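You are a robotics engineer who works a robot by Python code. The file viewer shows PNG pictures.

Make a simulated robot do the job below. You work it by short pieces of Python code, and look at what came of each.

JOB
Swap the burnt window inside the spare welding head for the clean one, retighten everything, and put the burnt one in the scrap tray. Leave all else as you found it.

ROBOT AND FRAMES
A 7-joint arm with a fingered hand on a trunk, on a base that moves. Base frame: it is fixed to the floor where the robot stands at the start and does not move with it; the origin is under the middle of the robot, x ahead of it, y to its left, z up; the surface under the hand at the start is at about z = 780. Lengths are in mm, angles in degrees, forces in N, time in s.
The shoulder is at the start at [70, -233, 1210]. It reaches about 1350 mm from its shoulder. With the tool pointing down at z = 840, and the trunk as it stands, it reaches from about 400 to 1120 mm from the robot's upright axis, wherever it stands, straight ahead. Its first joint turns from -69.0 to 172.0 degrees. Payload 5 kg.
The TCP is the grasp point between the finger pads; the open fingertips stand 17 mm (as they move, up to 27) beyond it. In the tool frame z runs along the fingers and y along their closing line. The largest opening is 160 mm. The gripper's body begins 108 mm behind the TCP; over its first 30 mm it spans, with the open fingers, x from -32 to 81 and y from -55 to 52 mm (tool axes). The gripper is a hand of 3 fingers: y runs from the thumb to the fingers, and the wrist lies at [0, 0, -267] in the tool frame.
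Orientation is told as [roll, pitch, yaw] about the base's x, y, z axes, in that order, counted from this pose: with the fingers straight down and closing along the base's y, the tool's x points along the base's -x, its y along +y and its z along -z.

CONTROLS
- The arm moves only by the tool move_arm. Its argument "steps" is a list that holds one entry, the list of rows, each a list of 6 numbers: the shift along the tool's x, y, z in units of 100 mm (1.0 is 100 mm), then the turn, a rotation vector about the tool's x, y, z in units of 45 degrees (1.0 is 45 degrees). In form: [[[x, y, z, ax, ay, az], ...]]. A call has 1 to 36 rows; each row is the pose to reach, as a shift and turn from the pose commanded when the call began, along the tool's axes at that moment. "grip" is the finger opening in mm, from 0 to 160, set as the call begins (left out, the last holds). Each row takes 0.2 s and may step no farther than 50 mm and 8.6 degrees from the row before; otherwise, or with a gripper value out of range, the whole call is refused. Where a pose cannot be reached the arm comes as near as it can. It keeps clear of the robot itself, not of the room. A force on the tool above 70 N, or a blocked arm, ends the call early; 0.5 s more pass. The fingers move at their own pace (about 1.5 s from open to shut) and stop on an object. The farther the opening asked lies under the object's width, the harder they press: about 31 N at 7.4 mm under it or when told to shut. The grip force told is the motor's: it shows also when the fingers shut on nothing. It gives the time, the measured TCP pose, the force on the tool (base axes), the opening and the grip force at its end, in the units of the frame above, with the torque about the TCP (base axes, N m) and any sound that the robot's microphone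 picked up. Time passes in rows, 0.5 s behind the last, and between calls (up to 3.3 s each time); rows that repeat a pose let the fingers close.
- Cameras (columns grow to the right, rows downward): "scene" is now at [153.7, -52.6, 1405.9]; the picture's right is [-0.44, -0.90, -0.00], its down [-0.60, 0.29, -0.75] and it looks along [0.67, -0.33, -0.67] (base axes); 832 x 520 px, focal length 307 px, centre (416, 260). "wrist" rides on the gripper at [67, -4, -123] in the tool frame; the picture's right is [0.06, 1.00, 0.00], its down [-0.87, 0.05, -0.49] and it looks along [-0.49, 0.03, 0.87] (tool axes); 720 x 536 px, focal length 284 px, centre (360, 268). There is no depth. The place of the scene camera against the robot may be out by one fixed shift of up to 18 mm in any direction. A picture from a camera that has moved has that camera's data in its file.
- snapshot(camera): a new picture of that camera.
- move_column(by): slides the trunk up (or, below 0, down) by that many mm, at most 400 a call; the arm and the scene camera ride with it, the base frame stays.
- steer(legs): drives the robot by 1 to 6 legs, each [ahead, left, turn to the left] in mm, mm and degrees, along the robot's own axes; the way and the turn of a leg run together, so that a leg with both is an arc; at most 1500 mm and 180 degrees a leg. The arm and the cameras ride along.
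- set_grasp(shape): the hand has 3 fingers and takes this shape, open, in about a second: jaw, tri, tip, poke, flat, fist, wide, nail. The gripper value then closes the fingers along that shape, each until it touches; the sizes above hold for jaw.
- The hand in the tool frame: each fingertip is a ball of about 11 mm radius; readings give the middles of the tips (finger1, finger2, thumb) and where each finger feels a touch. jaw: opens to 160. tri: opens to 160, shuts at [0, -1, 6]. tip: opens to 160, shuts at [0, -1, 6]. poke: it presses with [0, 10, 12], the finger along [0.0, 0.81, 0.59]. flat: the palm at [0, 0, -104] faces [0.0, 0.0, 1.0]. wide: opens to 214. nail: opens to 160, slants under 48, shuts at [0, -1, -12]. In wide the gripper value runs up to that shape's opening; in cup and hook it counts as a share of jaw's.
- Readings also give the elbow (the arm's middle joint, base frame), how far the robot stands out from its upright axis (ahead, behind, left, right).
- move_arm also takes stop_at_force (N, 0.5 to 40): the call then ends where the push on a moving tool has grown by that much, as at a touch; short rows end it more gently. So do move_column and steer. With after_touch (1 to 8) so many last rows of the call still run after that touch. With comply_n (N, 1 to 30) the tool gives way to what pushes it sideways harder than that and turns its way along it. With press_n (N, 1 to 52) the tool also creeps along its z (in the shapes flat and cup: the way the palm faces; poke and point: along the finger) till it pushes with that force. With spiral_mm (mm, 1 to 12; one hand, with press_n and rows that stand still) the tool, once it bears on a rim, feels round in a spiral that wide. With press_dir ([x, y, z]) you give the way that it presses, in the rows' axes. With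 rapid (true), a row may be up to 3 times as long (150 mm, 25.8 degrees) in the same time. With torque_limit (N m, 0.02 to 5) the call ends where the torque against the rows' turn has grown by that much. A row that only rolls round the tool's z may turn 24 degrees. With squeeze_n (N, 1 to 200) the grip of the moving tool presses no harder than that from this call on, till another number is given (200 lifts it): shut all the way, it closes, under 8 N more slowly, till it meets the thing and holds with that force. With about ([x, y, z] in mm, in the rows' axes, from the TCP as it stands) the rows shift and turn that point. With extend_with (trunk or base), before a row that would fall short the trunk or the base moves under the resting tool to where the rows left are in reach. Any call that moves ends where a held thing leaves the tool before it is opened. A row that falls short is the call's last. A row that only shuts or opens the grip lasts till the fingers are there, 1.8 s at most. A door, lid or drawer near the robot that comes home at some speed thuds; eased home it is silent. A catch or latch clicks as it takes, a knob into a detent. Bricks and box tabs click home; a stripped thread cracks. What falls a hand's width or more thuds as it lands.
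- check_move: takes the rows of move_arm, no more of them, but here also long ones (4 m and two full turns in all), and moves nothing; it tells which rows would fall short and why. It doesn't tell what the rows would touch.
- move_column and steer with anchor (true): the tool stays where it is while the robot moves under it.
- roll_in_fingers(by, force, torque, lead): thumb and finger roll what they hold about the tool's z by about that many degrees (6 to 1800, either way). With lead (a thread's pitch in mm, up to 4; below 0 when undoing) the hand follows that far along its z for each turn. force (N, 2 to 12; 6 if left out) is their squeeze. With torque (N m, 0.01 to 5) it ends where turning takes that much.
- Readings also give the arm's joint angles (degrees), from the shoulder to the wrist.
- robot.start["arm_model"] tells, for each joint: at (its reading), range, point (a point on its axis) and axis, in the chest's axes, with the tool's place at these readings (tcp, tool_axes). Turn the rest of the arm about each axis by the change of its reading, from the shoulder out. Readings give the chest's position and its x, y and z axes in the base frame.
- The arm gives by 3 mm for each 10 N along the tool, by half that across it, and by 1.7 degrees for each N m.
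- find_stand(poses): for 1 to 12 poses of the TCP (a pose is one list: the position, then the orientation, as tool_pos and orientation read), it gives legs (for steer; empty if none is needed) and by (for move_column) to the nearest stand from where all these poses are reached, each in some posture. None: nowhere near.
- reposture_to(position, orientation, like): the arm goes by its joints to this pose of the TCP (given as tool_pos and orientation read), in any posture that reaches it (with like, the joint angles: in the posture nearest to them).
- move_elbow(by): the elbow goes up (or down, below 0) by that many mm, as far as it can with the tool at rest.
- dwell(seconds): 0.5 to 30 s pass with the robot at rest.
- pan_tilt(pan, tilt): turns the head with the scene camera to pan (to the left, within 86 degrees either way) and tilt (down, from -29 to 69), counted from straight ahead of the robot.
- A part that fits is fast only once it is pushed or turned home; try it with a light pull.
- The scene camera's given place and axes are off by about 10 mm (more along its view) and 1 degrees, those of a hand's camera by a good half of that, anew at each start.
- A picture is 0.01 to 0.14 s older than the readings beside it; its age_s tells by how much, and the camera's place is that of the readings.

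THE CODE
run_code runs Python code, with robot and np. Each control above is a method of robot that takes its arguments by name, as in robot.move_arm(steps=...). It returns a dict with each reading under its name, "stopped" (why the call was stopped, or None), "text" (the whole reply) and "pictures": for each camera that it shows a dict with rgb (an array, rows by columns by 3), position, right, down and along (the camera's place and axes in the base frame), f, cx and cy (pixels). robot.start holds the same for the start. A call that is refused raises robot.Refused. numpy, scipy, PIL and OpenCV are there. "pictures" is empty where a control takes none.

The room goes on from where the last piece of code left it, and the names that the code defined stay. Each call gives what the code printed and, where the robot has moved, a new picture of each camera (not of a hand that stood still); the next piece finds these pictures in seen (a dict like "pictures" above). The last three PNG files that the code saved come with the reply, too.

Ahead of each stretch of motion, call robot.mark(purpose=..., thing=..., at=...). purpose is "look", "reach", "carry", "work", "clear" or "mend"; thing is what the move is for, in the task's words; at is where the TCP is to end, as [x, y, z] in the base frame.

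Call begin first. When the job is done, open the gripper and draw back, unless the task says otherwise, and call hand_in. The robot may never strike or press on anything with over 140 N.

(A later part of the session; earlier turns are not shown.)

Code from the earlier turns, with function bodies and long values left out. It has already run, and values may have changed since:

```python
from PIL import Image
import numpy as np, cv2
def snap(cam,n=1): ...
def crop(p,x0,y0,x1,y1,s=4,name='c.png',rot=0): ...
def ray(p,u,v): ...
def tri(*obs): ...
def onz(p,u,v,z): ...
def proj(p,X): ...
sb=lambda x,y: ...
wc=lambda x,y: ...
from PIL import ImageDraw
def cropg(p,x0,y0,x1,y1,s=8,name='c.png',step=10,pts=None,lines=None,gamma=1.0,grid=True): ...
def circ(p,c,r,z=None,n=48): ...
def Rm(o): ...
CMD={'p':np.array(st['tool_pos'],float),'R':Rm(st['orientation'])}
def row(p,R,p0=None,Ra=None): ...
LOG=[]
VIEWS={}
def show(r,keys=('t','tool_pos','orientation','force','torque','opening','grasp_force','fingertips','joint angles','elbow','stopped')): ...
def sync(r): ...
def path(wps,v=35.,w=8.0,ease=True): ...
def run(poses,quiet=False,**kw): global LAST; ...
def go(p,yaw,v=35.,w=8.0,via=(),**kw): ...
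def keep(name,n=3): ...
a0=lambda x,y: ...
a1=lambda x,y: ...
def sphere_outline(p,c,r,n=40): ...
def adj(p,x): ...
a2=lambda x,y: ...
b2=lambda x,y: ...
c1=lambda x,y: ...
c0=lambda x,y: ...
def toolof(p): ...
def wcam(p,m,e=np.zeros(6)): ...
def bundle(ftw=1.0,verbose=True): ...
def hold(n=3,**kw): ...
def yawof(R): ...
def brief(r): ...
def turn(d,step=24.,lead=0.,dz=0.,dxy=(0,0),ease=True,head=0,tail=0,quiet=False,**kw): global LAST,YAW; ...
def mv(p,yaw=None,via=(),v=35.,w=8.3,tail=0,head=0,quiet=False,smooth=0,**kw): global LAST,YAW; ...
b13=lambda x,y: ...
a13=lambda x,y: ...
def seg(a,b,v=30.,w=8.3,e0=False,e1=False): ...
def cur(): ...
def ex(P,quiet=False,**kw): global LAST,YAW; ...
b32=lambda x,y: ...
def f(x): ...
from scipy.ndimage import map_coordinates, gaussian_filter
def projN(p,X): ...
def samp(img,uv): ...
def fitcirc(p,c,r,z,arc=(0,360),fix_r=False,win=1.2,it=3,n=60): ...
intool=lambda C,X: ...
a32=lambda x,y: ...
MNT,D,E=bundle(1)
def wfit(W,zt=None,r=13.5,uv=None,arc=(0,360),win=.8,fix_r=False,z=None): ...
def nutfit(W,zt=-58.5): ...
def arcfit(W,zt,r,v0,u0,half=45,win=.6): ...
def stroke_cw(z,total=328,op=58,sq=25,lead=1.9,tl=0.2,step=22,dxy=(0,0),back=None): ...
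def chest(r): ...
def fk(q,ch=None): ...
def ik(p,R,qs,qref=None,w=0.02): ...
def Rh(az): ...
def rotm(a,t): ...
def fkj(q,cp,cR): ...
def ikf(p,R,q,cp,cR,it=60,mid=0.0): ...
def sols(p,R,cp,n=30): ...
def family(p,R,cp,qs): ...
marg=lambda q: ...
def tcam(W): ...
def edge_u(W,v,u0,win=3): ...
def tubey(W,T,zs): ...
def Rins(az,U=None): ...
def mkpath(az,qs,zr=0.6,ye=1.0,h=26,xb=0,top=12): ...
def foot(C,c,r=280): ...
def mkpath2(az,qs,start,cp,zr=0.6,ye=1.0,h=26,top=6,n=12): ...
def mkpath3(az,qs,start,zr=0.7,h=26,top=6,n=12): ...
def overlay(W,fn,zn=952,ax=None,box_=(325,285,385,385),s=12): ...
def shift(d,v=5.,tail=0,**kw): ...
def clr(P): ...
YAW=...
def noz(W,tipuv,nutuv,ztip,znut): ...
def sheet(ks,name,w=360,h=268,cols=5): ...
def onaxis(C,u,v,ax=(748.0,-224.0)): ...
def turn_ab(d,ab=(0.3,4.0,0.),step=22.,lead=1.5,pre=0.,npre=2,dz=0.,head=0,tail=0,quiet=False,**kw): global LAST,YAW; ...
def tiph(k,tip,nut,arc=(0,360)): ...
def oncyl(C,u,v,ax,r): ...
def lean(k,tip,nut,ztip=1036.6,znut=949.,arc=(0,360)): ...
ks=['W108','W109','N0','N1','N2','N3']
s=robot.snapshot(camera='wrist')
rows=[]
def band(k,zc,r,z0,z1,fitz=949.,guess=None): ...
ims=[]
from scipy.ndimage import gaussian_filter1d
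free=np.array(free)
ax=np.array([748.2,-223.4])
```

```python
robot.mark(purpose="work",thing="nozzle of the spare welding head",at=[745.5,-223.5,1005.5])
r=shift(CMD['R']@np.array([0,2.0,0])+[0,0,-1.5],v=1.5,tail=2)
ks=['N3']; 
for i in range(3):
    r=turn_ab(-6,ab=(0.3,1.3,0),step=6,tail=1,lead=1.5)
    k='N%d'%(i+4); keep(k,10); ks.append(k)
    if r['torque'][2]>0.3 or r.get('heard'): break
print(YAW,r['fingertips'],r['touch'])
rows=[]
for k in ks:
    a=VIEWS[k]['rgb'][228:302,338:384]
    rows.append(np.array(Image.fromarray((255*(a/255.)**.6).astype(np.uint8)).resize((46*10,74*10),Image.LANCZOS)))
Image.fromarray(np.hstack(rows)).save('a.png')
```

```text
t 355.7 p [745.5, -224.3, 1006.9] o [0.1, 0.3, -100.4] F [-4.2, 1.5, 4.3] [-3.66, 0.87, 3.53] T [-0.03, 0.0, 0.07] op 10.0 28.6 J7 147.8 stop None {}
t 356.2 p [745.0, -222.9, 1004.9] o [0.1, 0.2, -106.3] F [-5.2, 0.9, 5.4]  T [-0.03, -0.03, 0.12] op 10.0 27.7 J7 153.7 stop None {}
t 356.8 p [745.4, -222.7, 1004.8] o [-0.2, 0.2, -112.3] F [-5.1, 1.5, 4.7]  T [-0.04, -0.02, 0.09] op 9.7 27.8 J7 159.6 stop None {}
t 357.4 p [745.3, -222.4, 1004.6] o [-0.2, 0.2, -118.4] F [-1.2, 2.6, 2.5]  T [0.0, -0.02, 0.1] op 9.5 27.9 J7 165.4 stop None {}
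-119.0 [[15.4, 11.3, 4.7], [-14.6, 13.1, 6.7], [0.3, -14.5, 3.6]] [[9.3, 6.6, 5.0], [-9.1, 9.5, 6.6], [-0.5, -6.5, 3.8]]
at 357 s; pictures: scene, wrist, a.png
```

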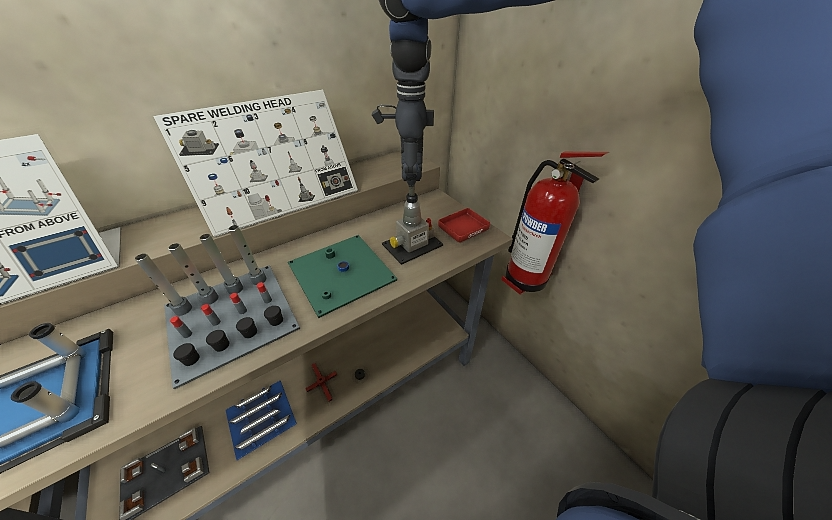

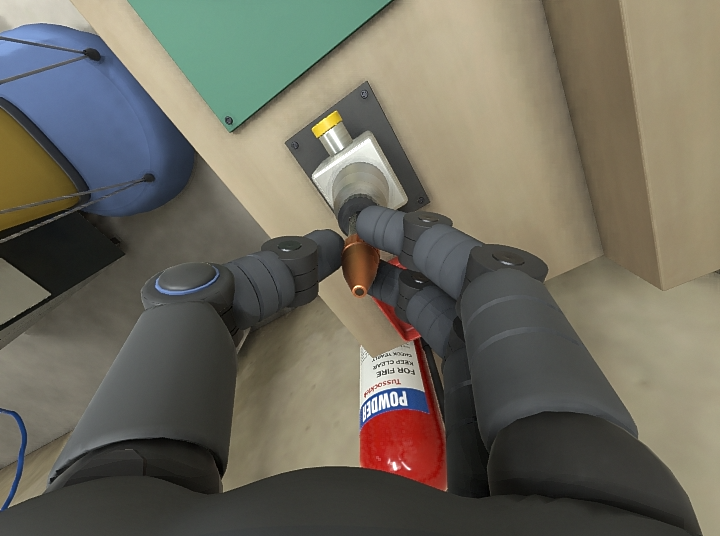

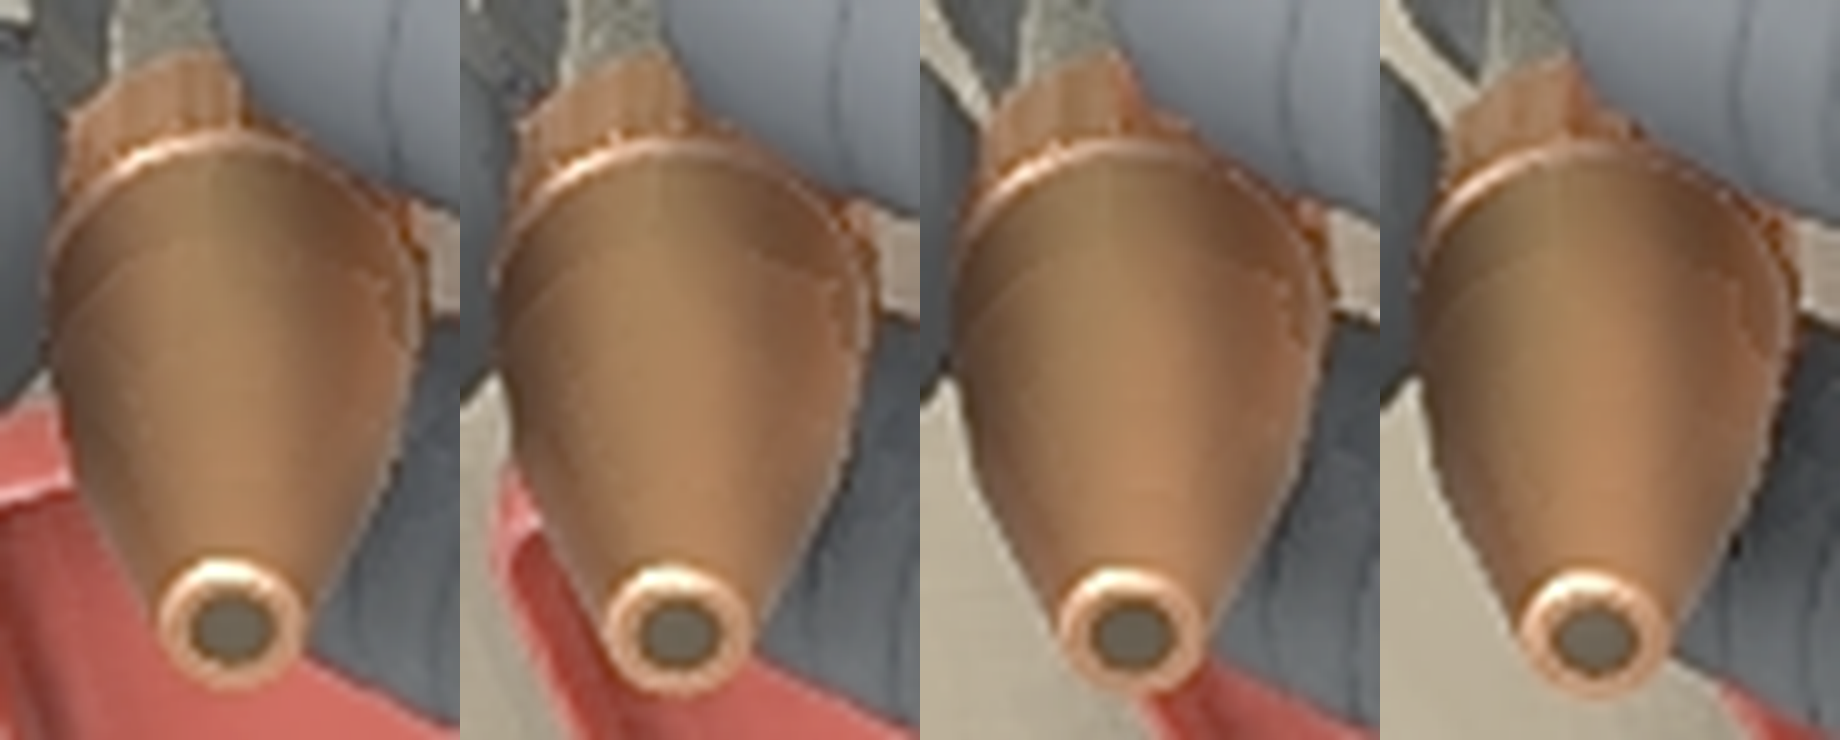

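```python
def nband(k,tip=None,r=10.45,z0=996,z1=1010,span=60):
    C=wcam(VIEWS[k],MNT)
    X=np.array([748.3,-223.5,1008.6])
    # centre from the ledge on top of the knurl
    X0=X.copy(); X0[:2]=nutc(C)[:2]
    a0=np.degrees(np.arctan2(*(C['position'][:2]-X0[:2])[::-1]))
    A=np.radians(a0+np.linspace(-span,span,401)); Z=np.linspace(z0,z1,29)
    P=np.stack([X0[0]+r*np.cos(A)[None,:]+0*Z[:,None],X0[1]+r*np.sin(A)[None,:]+0*Z[:,None],Z[:,None]+0*A[None,:]],-1)
    v=samp(VIEWS[k]['rgb'].astype(float),projN(C,P)).mean(-1)
    return np.degrees(A),v
def nutc(C):
    X=np.array([748.3,-223.5,949.])
    for w in (2.0,1.2,.8): X,rr,e=fitcirc(C,X,15.3,949.,win=w,fix_r=True)
    return X
def strips(ks,name,lo=30,hi=330):
    ims=[]
    for k in ks:
        A,v=nband(k)
        v=v-gaussian_filter(v,(0,18)); im=np.clip(128+v*9,0,255).astype(np.uint8)[::-1]
        t=Image.fromarray(im).resize((1203,87),Image.BICUBIC).convert('RGB'); d=ImageDraw.Draw(t); d.text((2,2),k+' a0=%.1f'%A[200],fill=(255,255,0))
        for a in range(-360,360,10):
            if A[0]<a<A[-1]: x=(a-A[0])*10; d.line([(x,80),(x,87)],fill=(255,0,0)); d.text((x+2,74),str(a),fill=(255,0,0))
        ims.append(np.array(t))
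    Image.fromarray(np.vstack(ims)).save(name)
strips(['W83','W84','W89','W90','W91','W92','W96','W97','W104','W106','W107'],'a.png')
strips(['W107','W108','W109','N0','N1','N2','N3','N4','N5','N6'],'b.png')
```

```text
at 357 s; pictures: a.png, b.png
```

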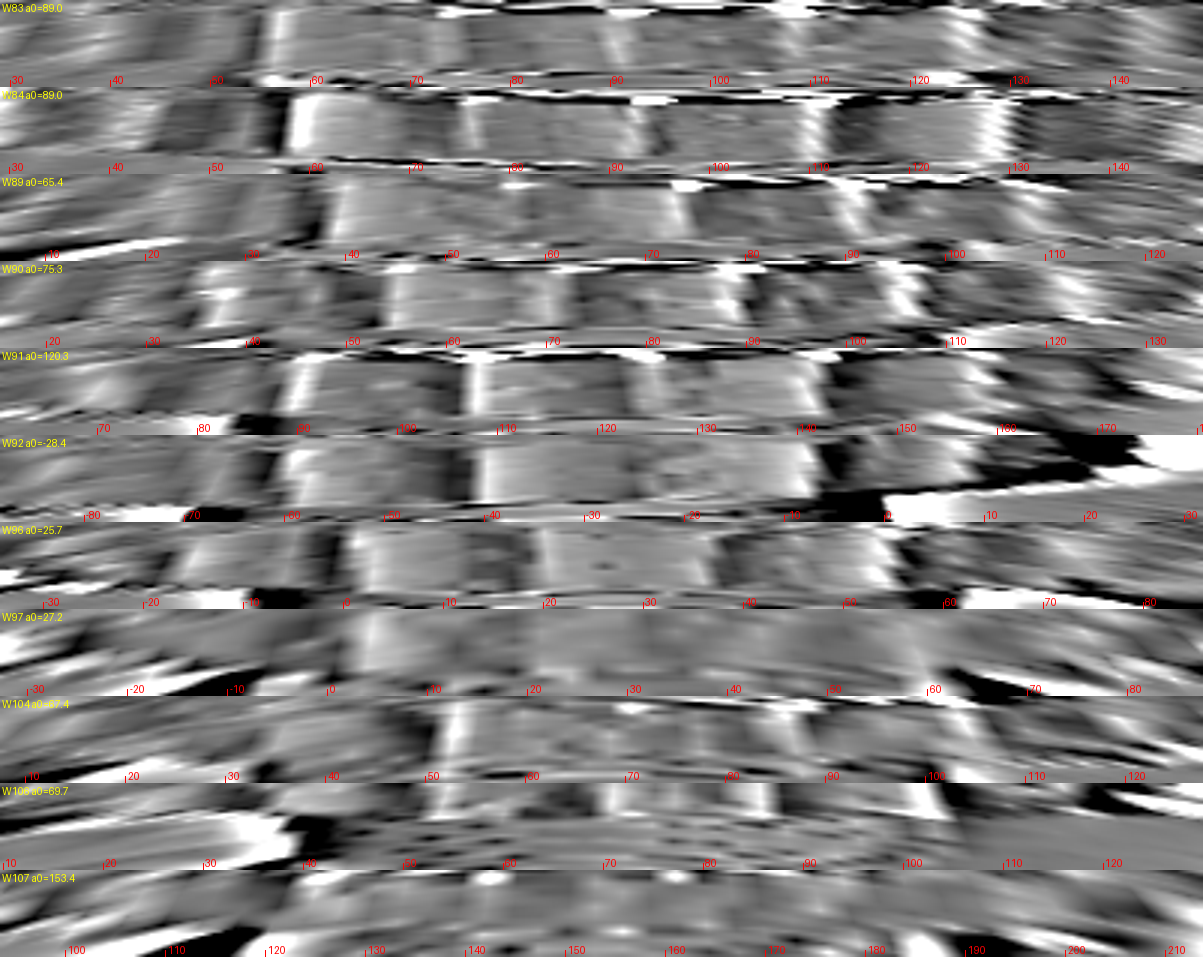

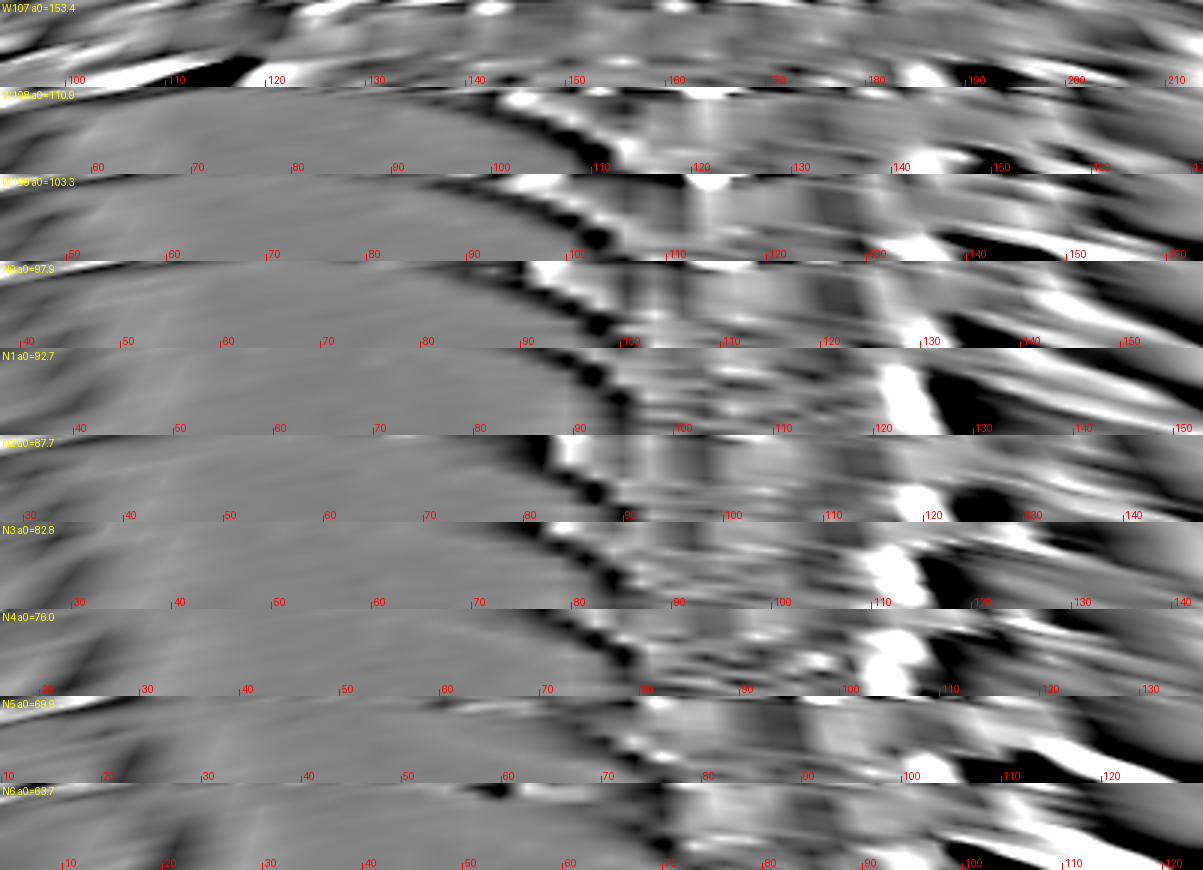

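```python
robot.mark(purpose="work",thing="nozzle of the spare welding head",at=[744.5,-224.5,1006.5])
ab=np.array([0.3,3.3,0]); A=np.array([747.9,-223.6,1007.0]); y1=-68.
r=mv(A-Rm([0,0,y1])@ab,y1,v=2,w=8.3,head=1,grip=26)
W=keep('M0',12)
cropg(W,335,185,387,300,9,'a.png',step=5,gamma=0.55)
C=wcam(W,MNT); X=nutc(C); print(intool(C,X))
```

```text
t 360.5 p [746.3, -227.0, 1009.0] o [0.1, 0.2, -67.8] F [0.6, 0.3, 0.0]  T [-0.01, -0.01, 0.02] op 26.0 0.1 J7 115.5 stop None {}
[ 1.3   3.23 59.41]
at 361 s; pictures: scene, wrist, a.png
```

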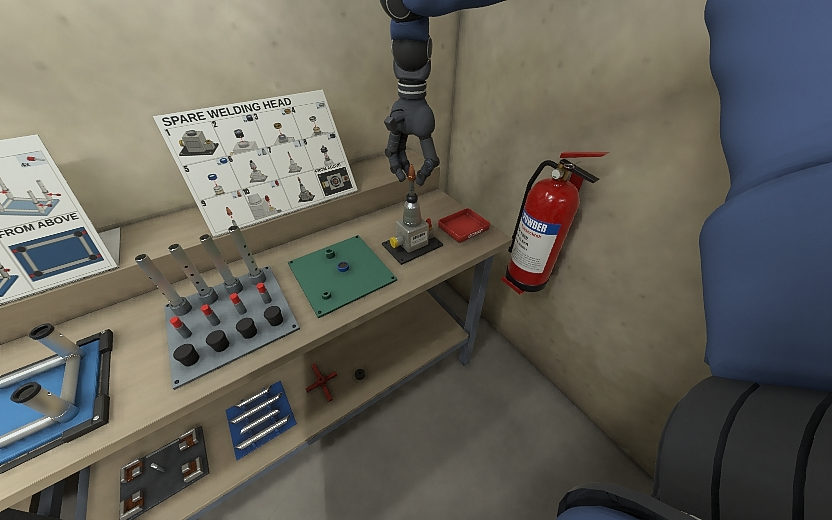

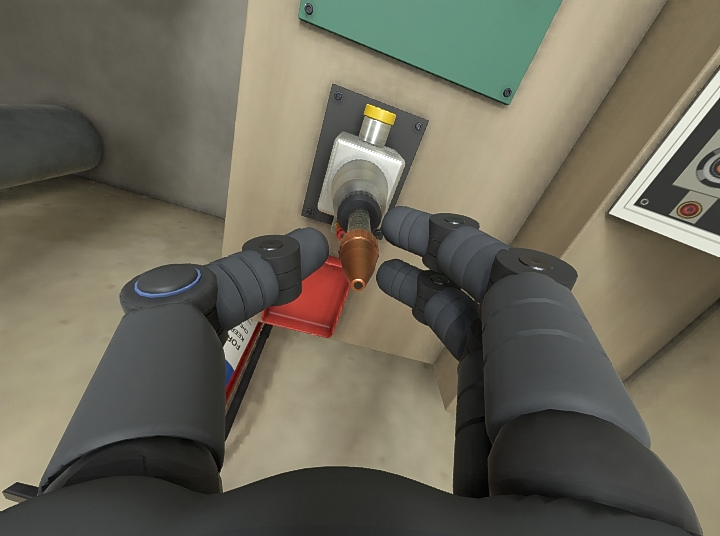

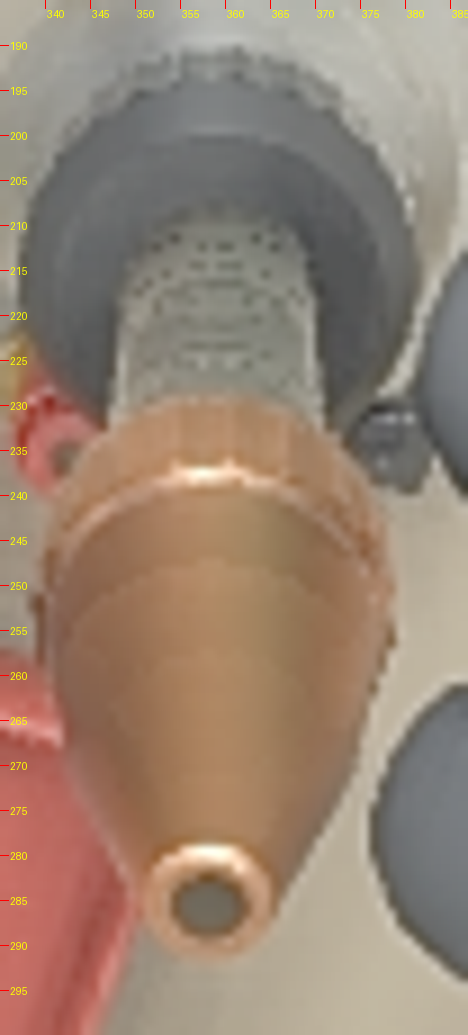

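```python
tiph('M0',(358.2,285.2),(359.3,216.5))
robot.mark(purpose="work",thing="nozzle of the spare welding head",at=[744.5,-224.5,1006.5])
r=shift(CMD['R']@np.array([1.0,0,0.8]),v=2,tail=1,grip=0,squeeze_n=200); r=hold(2,quiet=True); brief(r); print(r['fingertips'],r['touch'])
keep('M1',10); ks=['M0','M1']
for i in range(7):
    r=turn_ab(-4,ab=(0.3,3.3,0),step=4,dz=-0.15,tail=1,lead=1.5)
    k='M%d'%(i+2); keep(k,10); ks.append(k)
    if r['torque'][2]>0.27 or r.get('heard'): break
print(YAW,r['fingertips'],r['touch'])
rows=[]
for k in ks:
    a=VIEWS[k]['rgb'][226:262,338:384]
    rows.append(np.array(Image.fromarray((255*(a/255.)**.6).astype(np.uint8)).resize((46*12,36*12),Image.LANCZOS)))
while len(rows)%3: rows.append(rows[0]*0)
Image.fromarray(np.vstack([np.hstack(rows[i:i+3]) for i in range(0,len(rows),3)])).save('a.png')
strips(ks,'b.png')
```

```text
M0 [ 746.04 -225.13 1008.41] nut [ 748.36 -222.54  949.  ] [ 1.3   3.23 59.41] 0.15 tip [ 748.52 -222.46 1036.8 ] [  1.63   3.26 -28.39]
t 362.1 p [744.8, -225.7, 1006.7] o [0.1, 0.1, -67.8] F [-2.3, -1.6, 0.4]  T [0.0, -0.01, 0.07] op 7.9 31.3 J7 115.8 stop None {}
t 362.7 p [744.7, -225.6, 1006.6] o [0.1, 0.1, -67.8] F [-1.9, -2.6, -0.3] [-1.93, -2.06, 0.17] T [-0.02, -0.02, 0.02] op 7.9 30.9 J7 115.9 stop None {}
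[[15.3, 12.1, 6.0], [-14.4, 12.9, 6.5], [0.3, -15.2, 3.8]] [[8.9, 8.7, 4.8], [-8.8, 8.7, 6.9], [1.4, -7.1, 4.4]]
t 363.2 p [744.5, -225.3, 1006.6] o [0.0, 0.1, -71.4] F [-0.2, -2.0, 0.2]  T [-0.05, -0.05, 0.14] op 7.9 31.4 J7 119.4 stop None {}
t 363.8 p [744.0, -225.9, 1006.0] o [0.0, 0.0, -75.5] F [-2.7, 0.1, -0.9]  T [0.0, -0.02, 0.14] op 7.5 31.0 J7 123.3 stop None {}
t 364.4 p [744.0, -225.4, 1006.1] o [-0.1, 0.1, -79.6] F [-2.1, -1.5, 0.5]  T [-0.04, -0.06, 0.17] op 7.6 31.2 J7 127.5 stop None {}
t 364.9 p [743.6, -224.4, 1005.4] o [0.0, 0.2, -83.5] F [-3.4, 0.8, 0.4]  T [-0.04, -0.05, 0.18] op 7.5 30.8 J7 131.4 stop None {}
t 365.6 p [743.6, -223.9, 1005.4] o [0.0, 0.2, -87.4] F [-2.6, -0.7, 0.7]  T [0.0, -0.01, 0.19] op 7.5 31.0 J7 135.2 stop None {}
t 366.2 p [744.7, -222.3, 1007.2] o [0.1, 0.1, -91.5] F [-1.3, 1.5, 0.3]  T [-0.02, -0.02, 0.15] op 7.8 30.9 J7 139.2 stop None {}
t 366.8 p [744.9, -221.9, 1007.0] o [0.0, 0.1, -95.5] F [-1.2, 3.5, 1.6]  T [-0.04, -0.04, 0.12] op 7.5 30.9 J7 143.2 stop None {}
-96.0 [[15.1, 10.3, 6.0], [-14.8, 15.1, 5.8], [0.3, -15.2, 3.8]] [[7.9, 8.1, 4.9], [-9.9, 9.3, 6.2], [-2.2, -7.1, 3.9]]
at 367 s; pictures: scene, wrist, a.png, b.png
```

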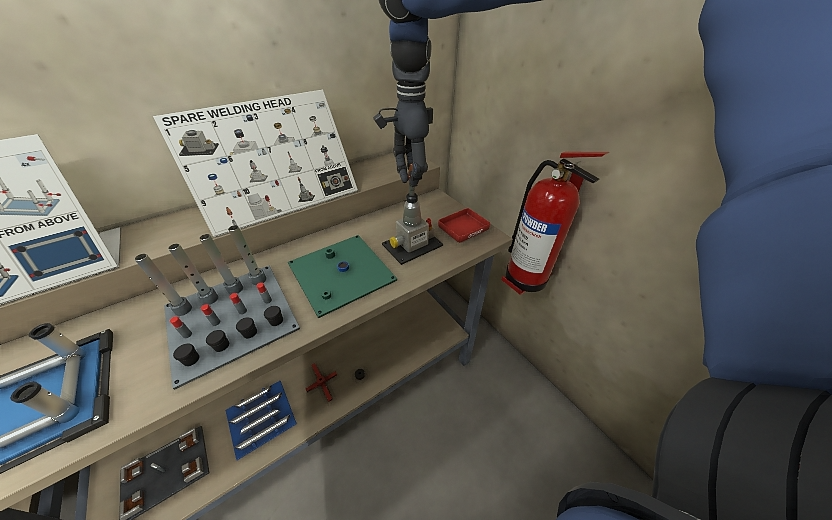

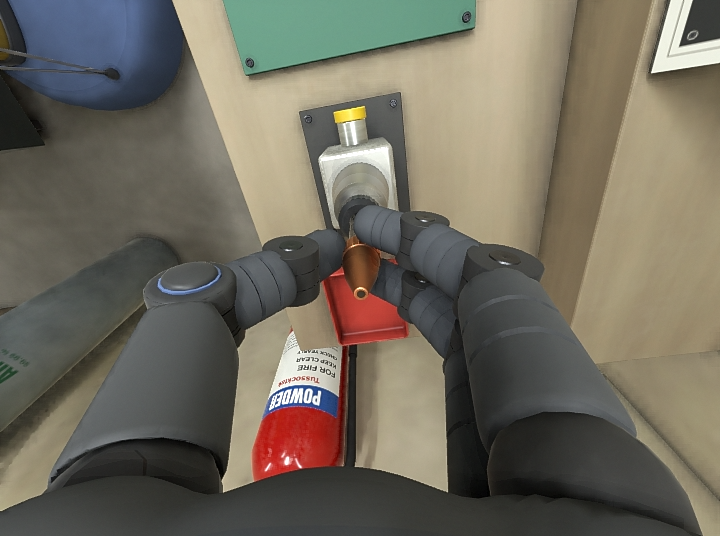

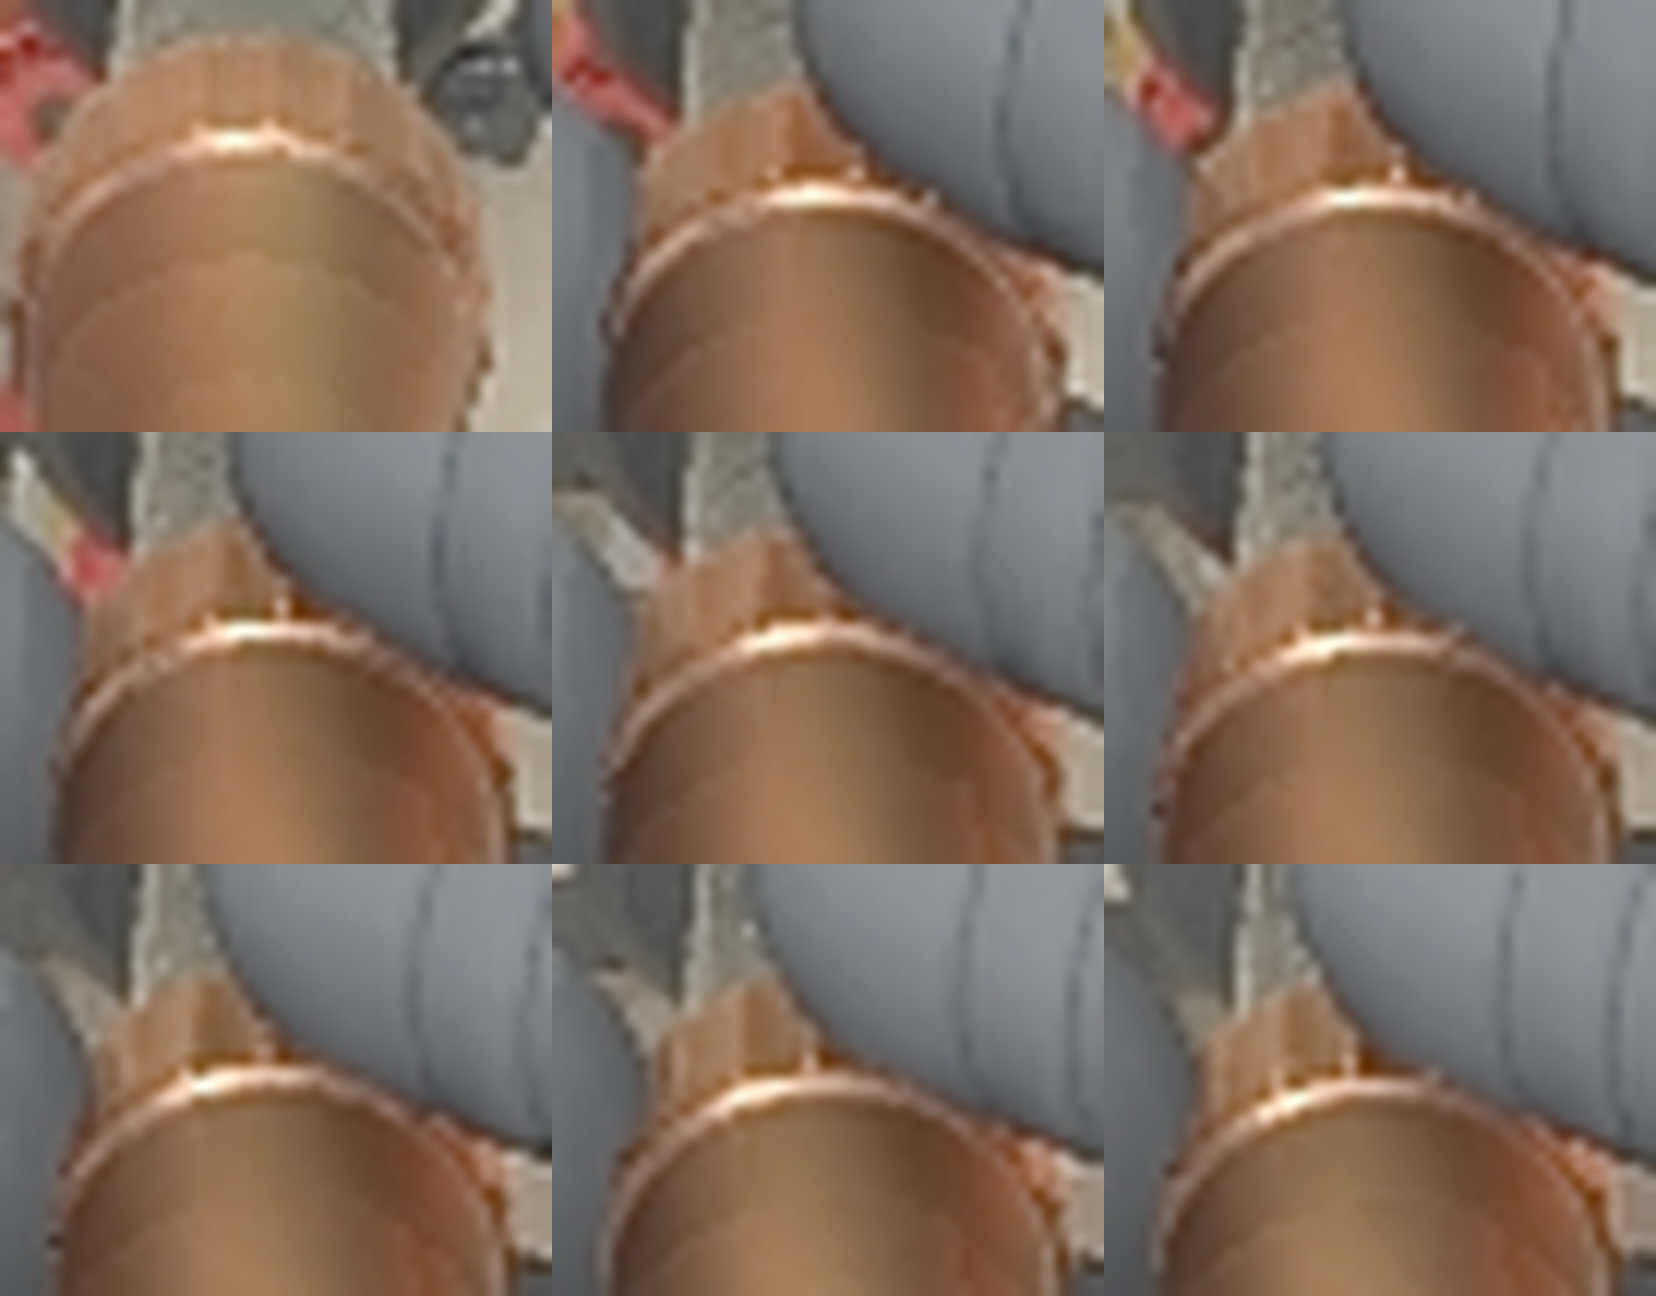

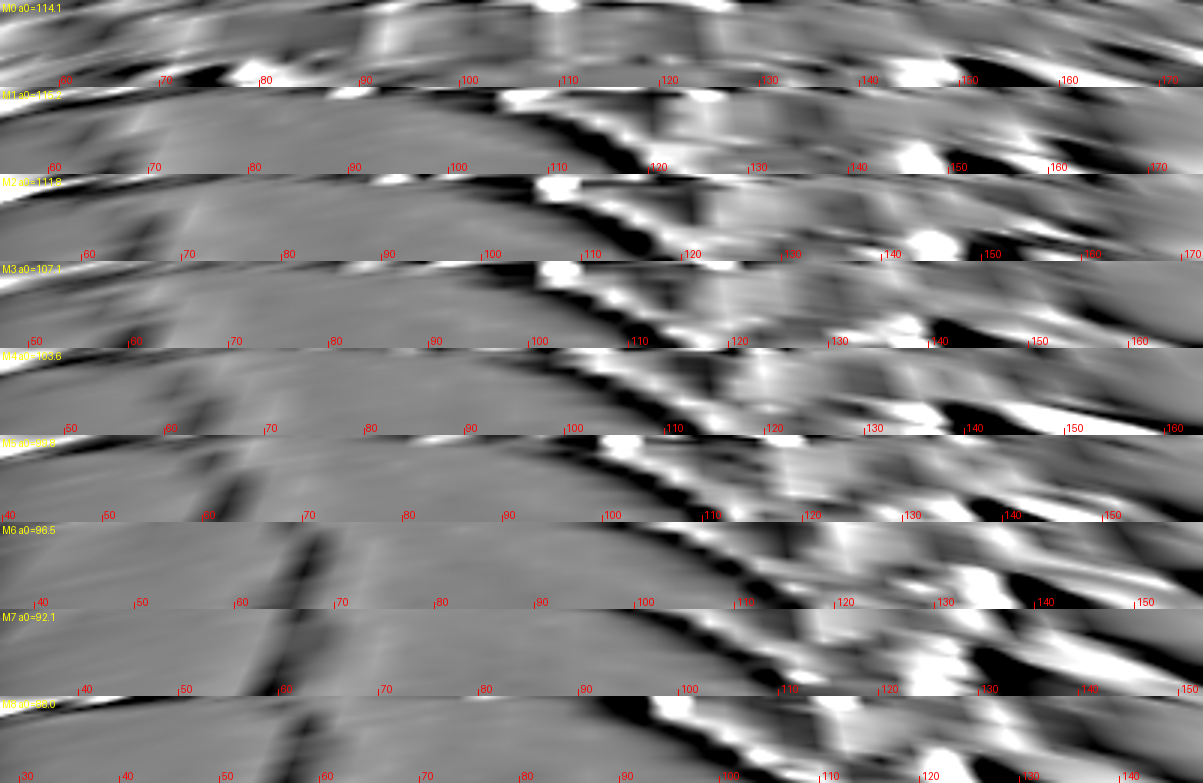

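```python
robot.mark(purpose="work",thing="nozzle of the spare welding head",at=[744.5,-224.0,1006.5])
A=CMD['p']+CMD['R']@np.array([0.3,3.3,0]); print(A)
r=turn_ab(176,ab=(0.3,3.3,0),step=23.5,lead=0,dz=1007.0-CMD['p'][2],head=1,grip=26)
W=keep('P0',12); C=wcam(W,MNT); X=nutc(C); o=intool(C,X); print(o)
d=CMD['R']@np.array([o[0]-0.6,o[1]-3.3,0]); print(d)
cropg(W,335,185,387,300,9,'a.png',step=5,gamma=0.55)
r=shift(d*0.7,v=2,tail=1,grip=0,squeeze_n=200); r=hold(2,quiet=True); brief(r); print(r['fingertips'],r['touch'])
keep('P1',8)
r=turn_ab(-90,ab=(0.3,3.3,0),pre=-1.2,npre=1,step=18,tail=1,lead=1.5,torque_limit=0.26)
print(YAW,r['fingertips'],r['touch'])
keep('P2',8)
```

```text
[ 747.53 -222.67 1005.03]
t 370.2 p [751.1, -224.9, 1008.2] o [0.3, -0.1, 80.2] F [0.1, 0.0, 1.0]  T [0.0, 0.01, 0.02] op 26.4 0.1 J7 -29.0 stop None {}
[ 1.52  3.95 58.96]
[-0.8  -0.79  0.  ]
t 371.7 p [751.7, -224.3, 1006.5] o [0.2, 0.0, 80.1] F [2.3, 0.9, 1.2]  T [0.03, 0.03, -0.03] op 9.0 30.8 J7 -29.4 stop None {}
t 372.2 p [751.7, -224.4, 1006.5] o [0.2, 0.0, 80.0] F [3.3, 0.2, -0.3] [2.86, 0.88, 0.24] T [0.01, 0.0, -0.07] op 9.0 31.0 J7 -29.4 stop None {}
[[15.3, 14.3, 5.2], [-15.2, 10.0, 5.3], [0.2, -15.9, 4.0]] [[9.1, 8.6, 5.1], [-7.6, 6.9, 5.0], [0.1, -6.9, 4.3]]
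t 375.1 p [745.4, -229.3, 1003.6] o [0.3, -0.1, -9.5] F [-4.4, -4.0, 0.3]  T [0.03, -0.13, 0.16] op 7.6 30.6 J7 57.0 stop None {}
-10.0 [[15.0, 1.6, 2.0], [-15.7, 17.8, 7.0], [-0.7, -13.8, 2.4]] [[7.6, 4.8, -0.4], [-9.4, 10.8, 6.8], [-2.0, -5.1, 2.8]]
at 375 s; pictures: scene, wrist, a.png
```

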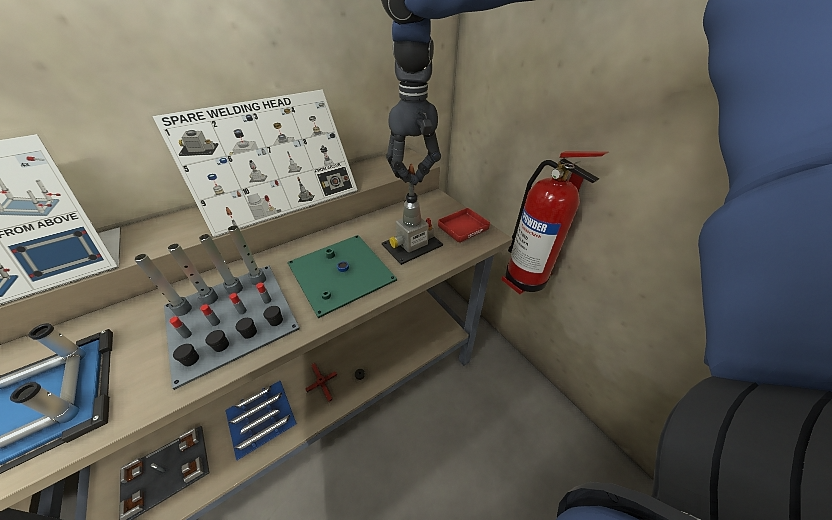

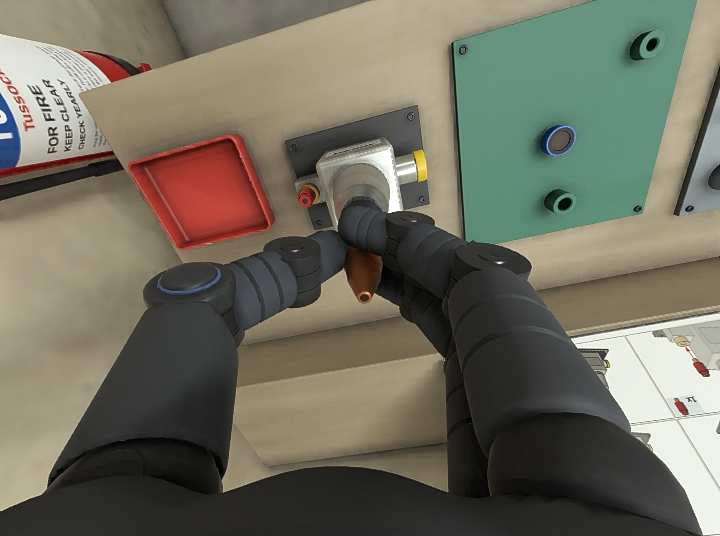

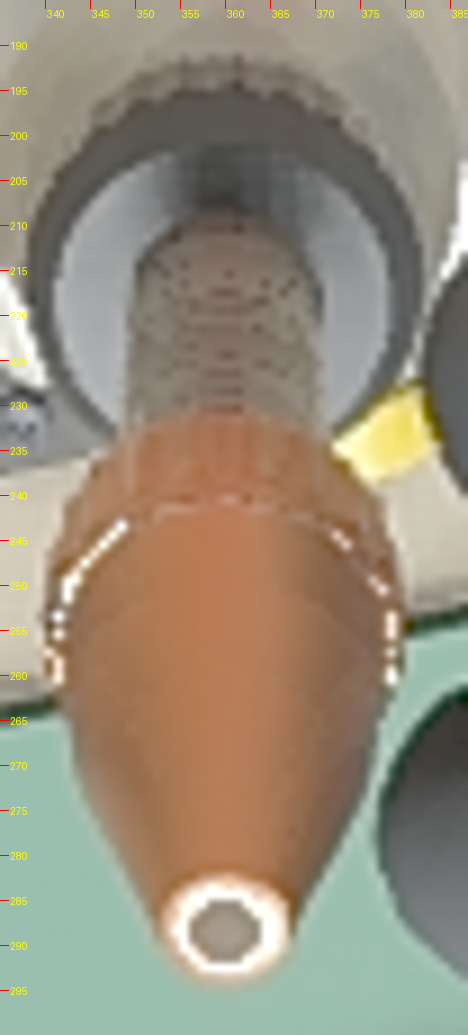

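```python
robot.mark(purpose="clear",thing="nozzle of the spare welding head",at=[746.5,-227.0,1007.0])
r=mv([746.6,-226.6,1007.0],head=2,v=2,grip=28)
W=keep('P3',14)
cropg(W,335,185,387,300,9,'a.png',step=5,gamma=0.55)
def nband(k,tip=None,r=10.45,z0=996,z1=1011,span=60):
    C=wcam(VIEWS[k],MNT); X0=nutc(C)
    a0=np.degrees(np.arctan2(*(C['position'][:2]-X0[:2])[::-1]))
    A=np.radians(a0+np.linspace(-span,span,401)); Z=np.linspace(z0,z1,29)
    P=np.stack([X0[0]+r*np.cos(A)[None,:]+0*Z[:,None],X0[1]+r*np.sin(A)[None,:]+0*Z[:,None],Z[:,None]+0*A[None,:]],-1)
    v=samp(VIEWS[k]['rgb'].astype(float),projN(C,P)).mean(-1)
    return np.degrees(A),v
strips(['W104','W107','M0','P0','P3'],'b.png')
for k in ['W83','W89','W97','W104','W107','M0','P0','P3']:
    A,v=nband(k,span=45); prof=v[8:22].mean(0); prof=prof-gaussian_filter1d(prof,35); w=np.hanning(401)
    c=(prof*w*np.exp(-1j*20*np.radians(A))).sum()/w.sum(); print(k,round(abs(c),2),round(np.degrees(-np.angle(c))/20%18,1))
```

```text
t 377.9 p [747.1, -227.1, 1007.6] o [0.0, 0.0, -10.0] F [0.1, 0.0, 0.0]  T [-0.04, 0.02, 0.01] op 28.4 0.1 J7 57.2 stop None {}
W83 1.14 17.8
W89 0.97 16.7
W97 1.78 5.9
W104 0.83 1.4
W107 0.33 13.3
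M0 1.91 3.9
P0 0.38 5.9
P3 0.59 12.6
at 378 s; pictures: scene, wrist, a.png, b.png
```

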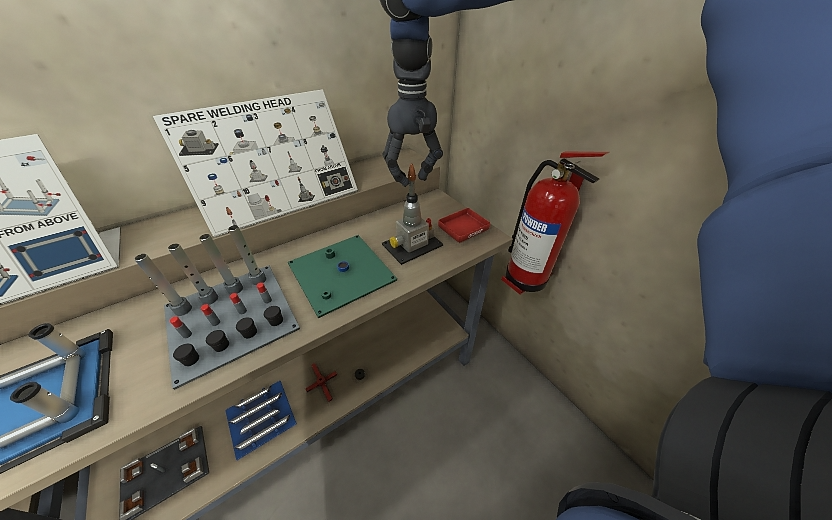

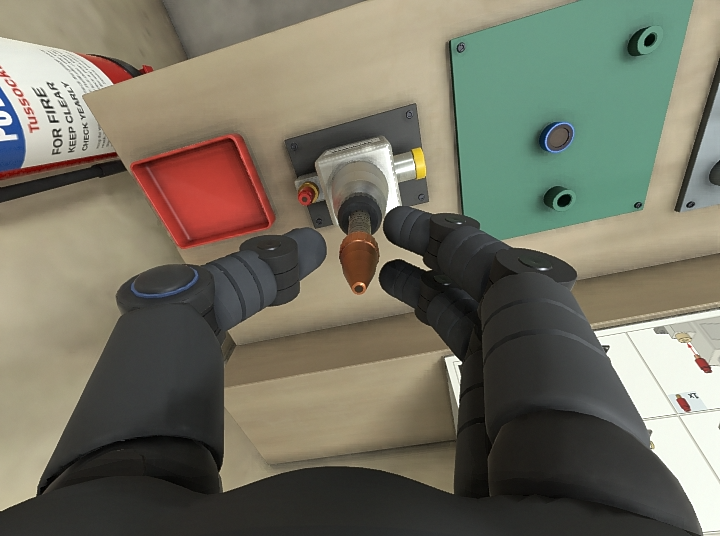

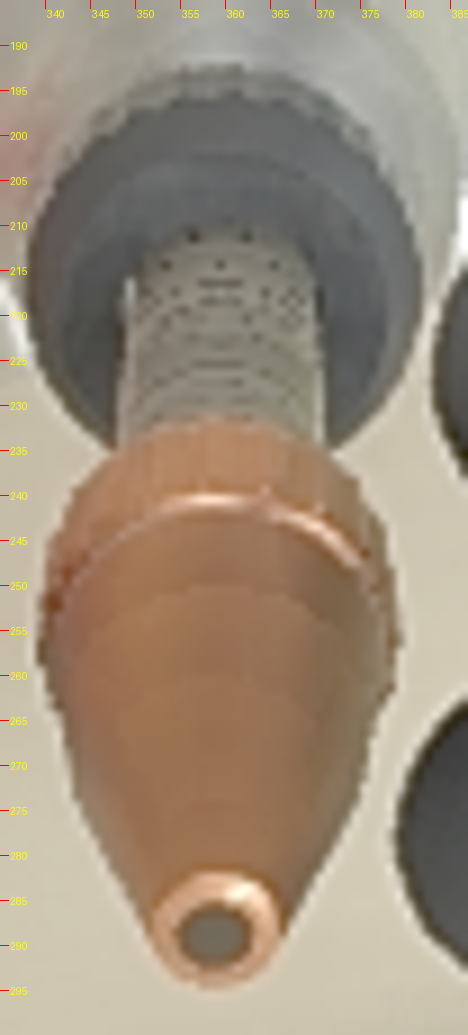

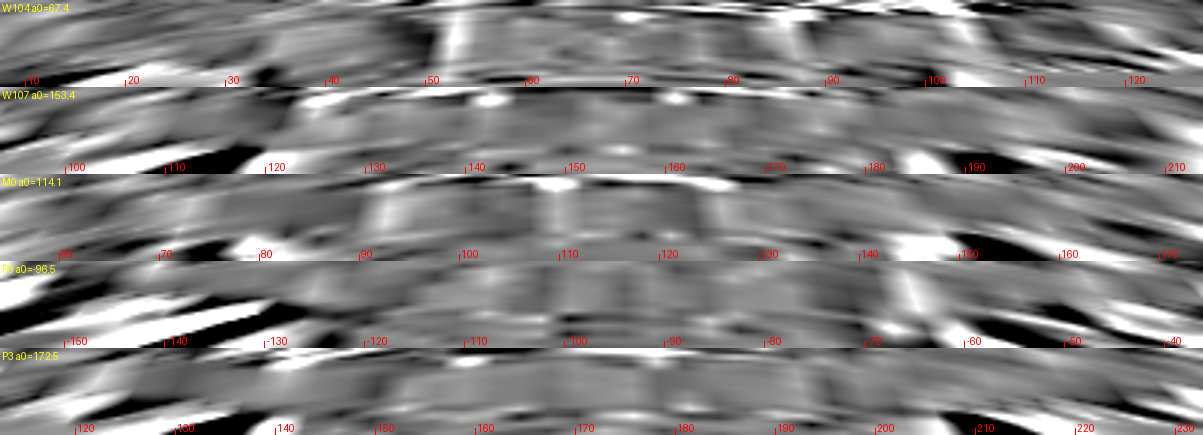

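```python
tiph('P3',(358.8,288.7),(359.8,218.5))
out=[]
for k,uv in [('P3',(557,137)),('W107',(554,54)),('W99',(171,171)),('W76',(167,65))]:
    C=wcam(VIEWS[k],MNT); X=onz(C,*uv,802.)
    for w in (2.5,1.2): X,rr,e=fitcirc(C,X,14.3,802.,win=w)
    print(k,X.round(1),round(rr,1),round(e,2)); out.append(X)
C=wcam(VIEWS['W99'],MNT)
print([onz(C,*uv,800).round(0) for uv in [(470,135),(596,132),(568,226),(459,228)]])
C=wcam(VIEWS['P3'],MNT)
print([onz(C,*uv,800).round(0) for uv in [(131,165),(240,134),(273,225),(178,247)]])
print([onz(C,*uv,800).round(0) for uv in [(564,199),(649,40)]])
cropg(VIEWS['P3'],100,110,300,270,5,'a.png',step=10)
cropg(VIEWS['P3'],520,100,600,230,7,'b.png',step=10)
```

```text
P3 [ 748.77 -225.54 1008.02] nut [ 749.23 -221.88  949.  ] [ 0.22  3.66 59.02] 0.13 tip [ 749.22 -221.99 1036.78] [  0.14   3.59 -28.76]
P3 [736.8  -6.2 802. ] 14.1 0.16
W107 [734.9  -7.4 802. ] 14.0 0.11
W99 [736.7  -9.1 802. ] 14.1 0.24
W76 [735.1  -8.8 802. ] 14.1 0.16
[array([ 800., -337.,  800.]), array([ 813., -469.,  800.]), array([ 708., -485.,  800.]), array([ 695., -351.,  800.])]
[array([ 708., -478.,  800.]), array([ 692., -345.,  800.]), array([ 797., -338.,  800.]), array([ 812., -469.,  800.])]
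[array([807.,  16., 800.]), array([661.,  60., 800.])]
at 378 s; pictures: a.png, b.png
```

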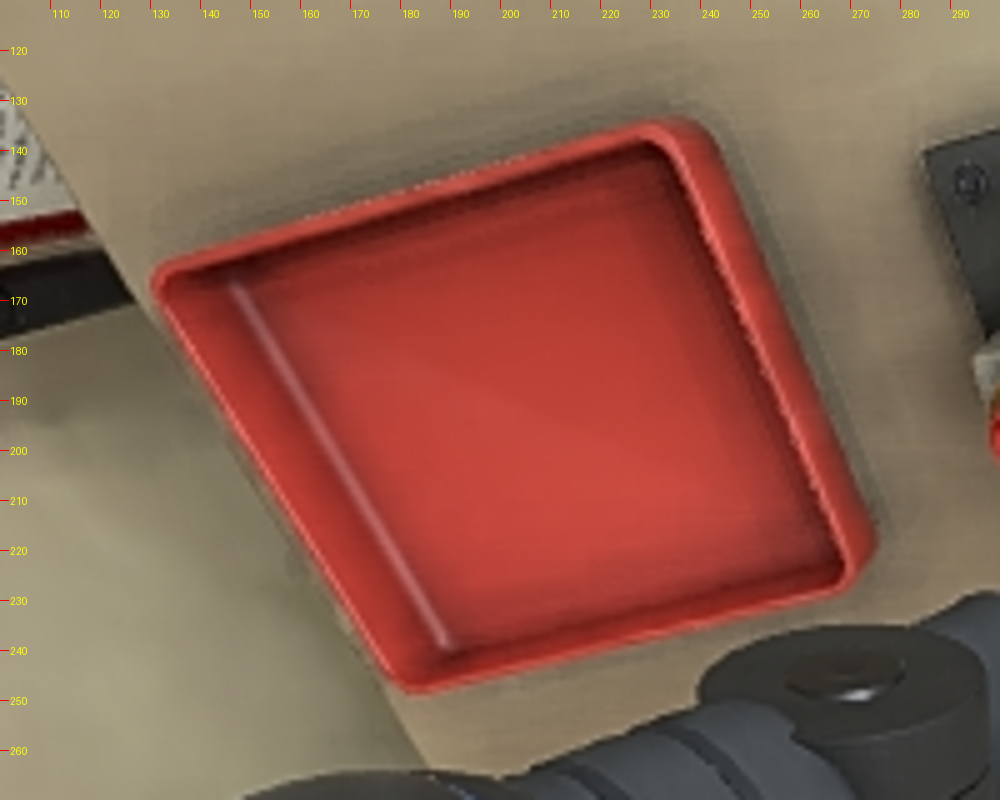

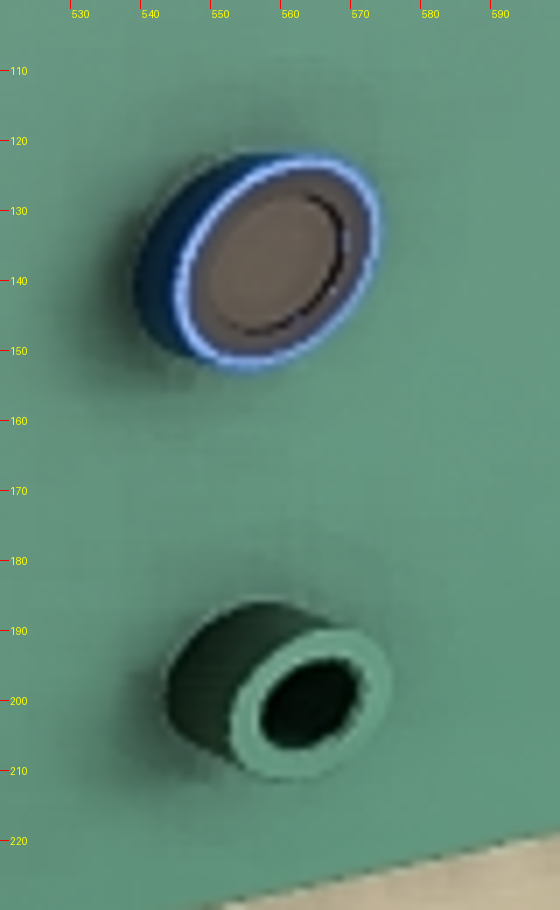

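```python
for k in ['W89','M0','P0','P3']:
    A,v,e=band(k,0,15.3,937,951); prof=v[9:12].mean(0); prof=prof-gaussian_filter1d(prof,30); w=np.hanning(401)
    c=(prof*w*np.exp(-1j*24*np.radians(A))).sum()/w.sum(); print(k,'nut phase',round(abs(c),1),round(np.degrees(-np.angle(c))/24,1))
robot.mark(purpose="reach",thing="burnt window",at=[735.3,-10.4,806.5])
r=mv([735.3,-10.4,828.0],-10,via=[([746.6,-226.6,1056],-10),([745,-200,1078],-10),([742,-130,1062],-10),([735.5,-22,905],-10)],v=28,smooth=1,grip=42)
W=keep('Q0',5); C=wcam(W,MNT); X=np.array([735.5,-7.5,802.])
for w in (3,1.5,.8): X,rr,e=fitcirc(C,X,14.3,802.,win=w)
print(X,rr,e,intool(C,X))
cropg(W,310,190,410,290,8,'a.png',lines=[circ(C,X,rr)])
```

```text
W89 nut phase 3.0 -3.5
M0 nut phase 4.8 -2.9
P0 nut phase 1.9 -2.1
P3 nut phase 3.3 -2.3
t 381.8 p [733.8, -10.6, 829.4] o [0.1, 0.0, -9.9] F [0.3, -0.9, 0.0]  T [0.01, -0.01, 0.0] op 41.7 0.0 J7 79.6 stop None {}
[733.68  -8.2  802.  ] 13.941809218136976 0.1746044065054777 [ 1.21  2.68 25.78]
at 382 s; pictures: scene, wrist, a.png
```

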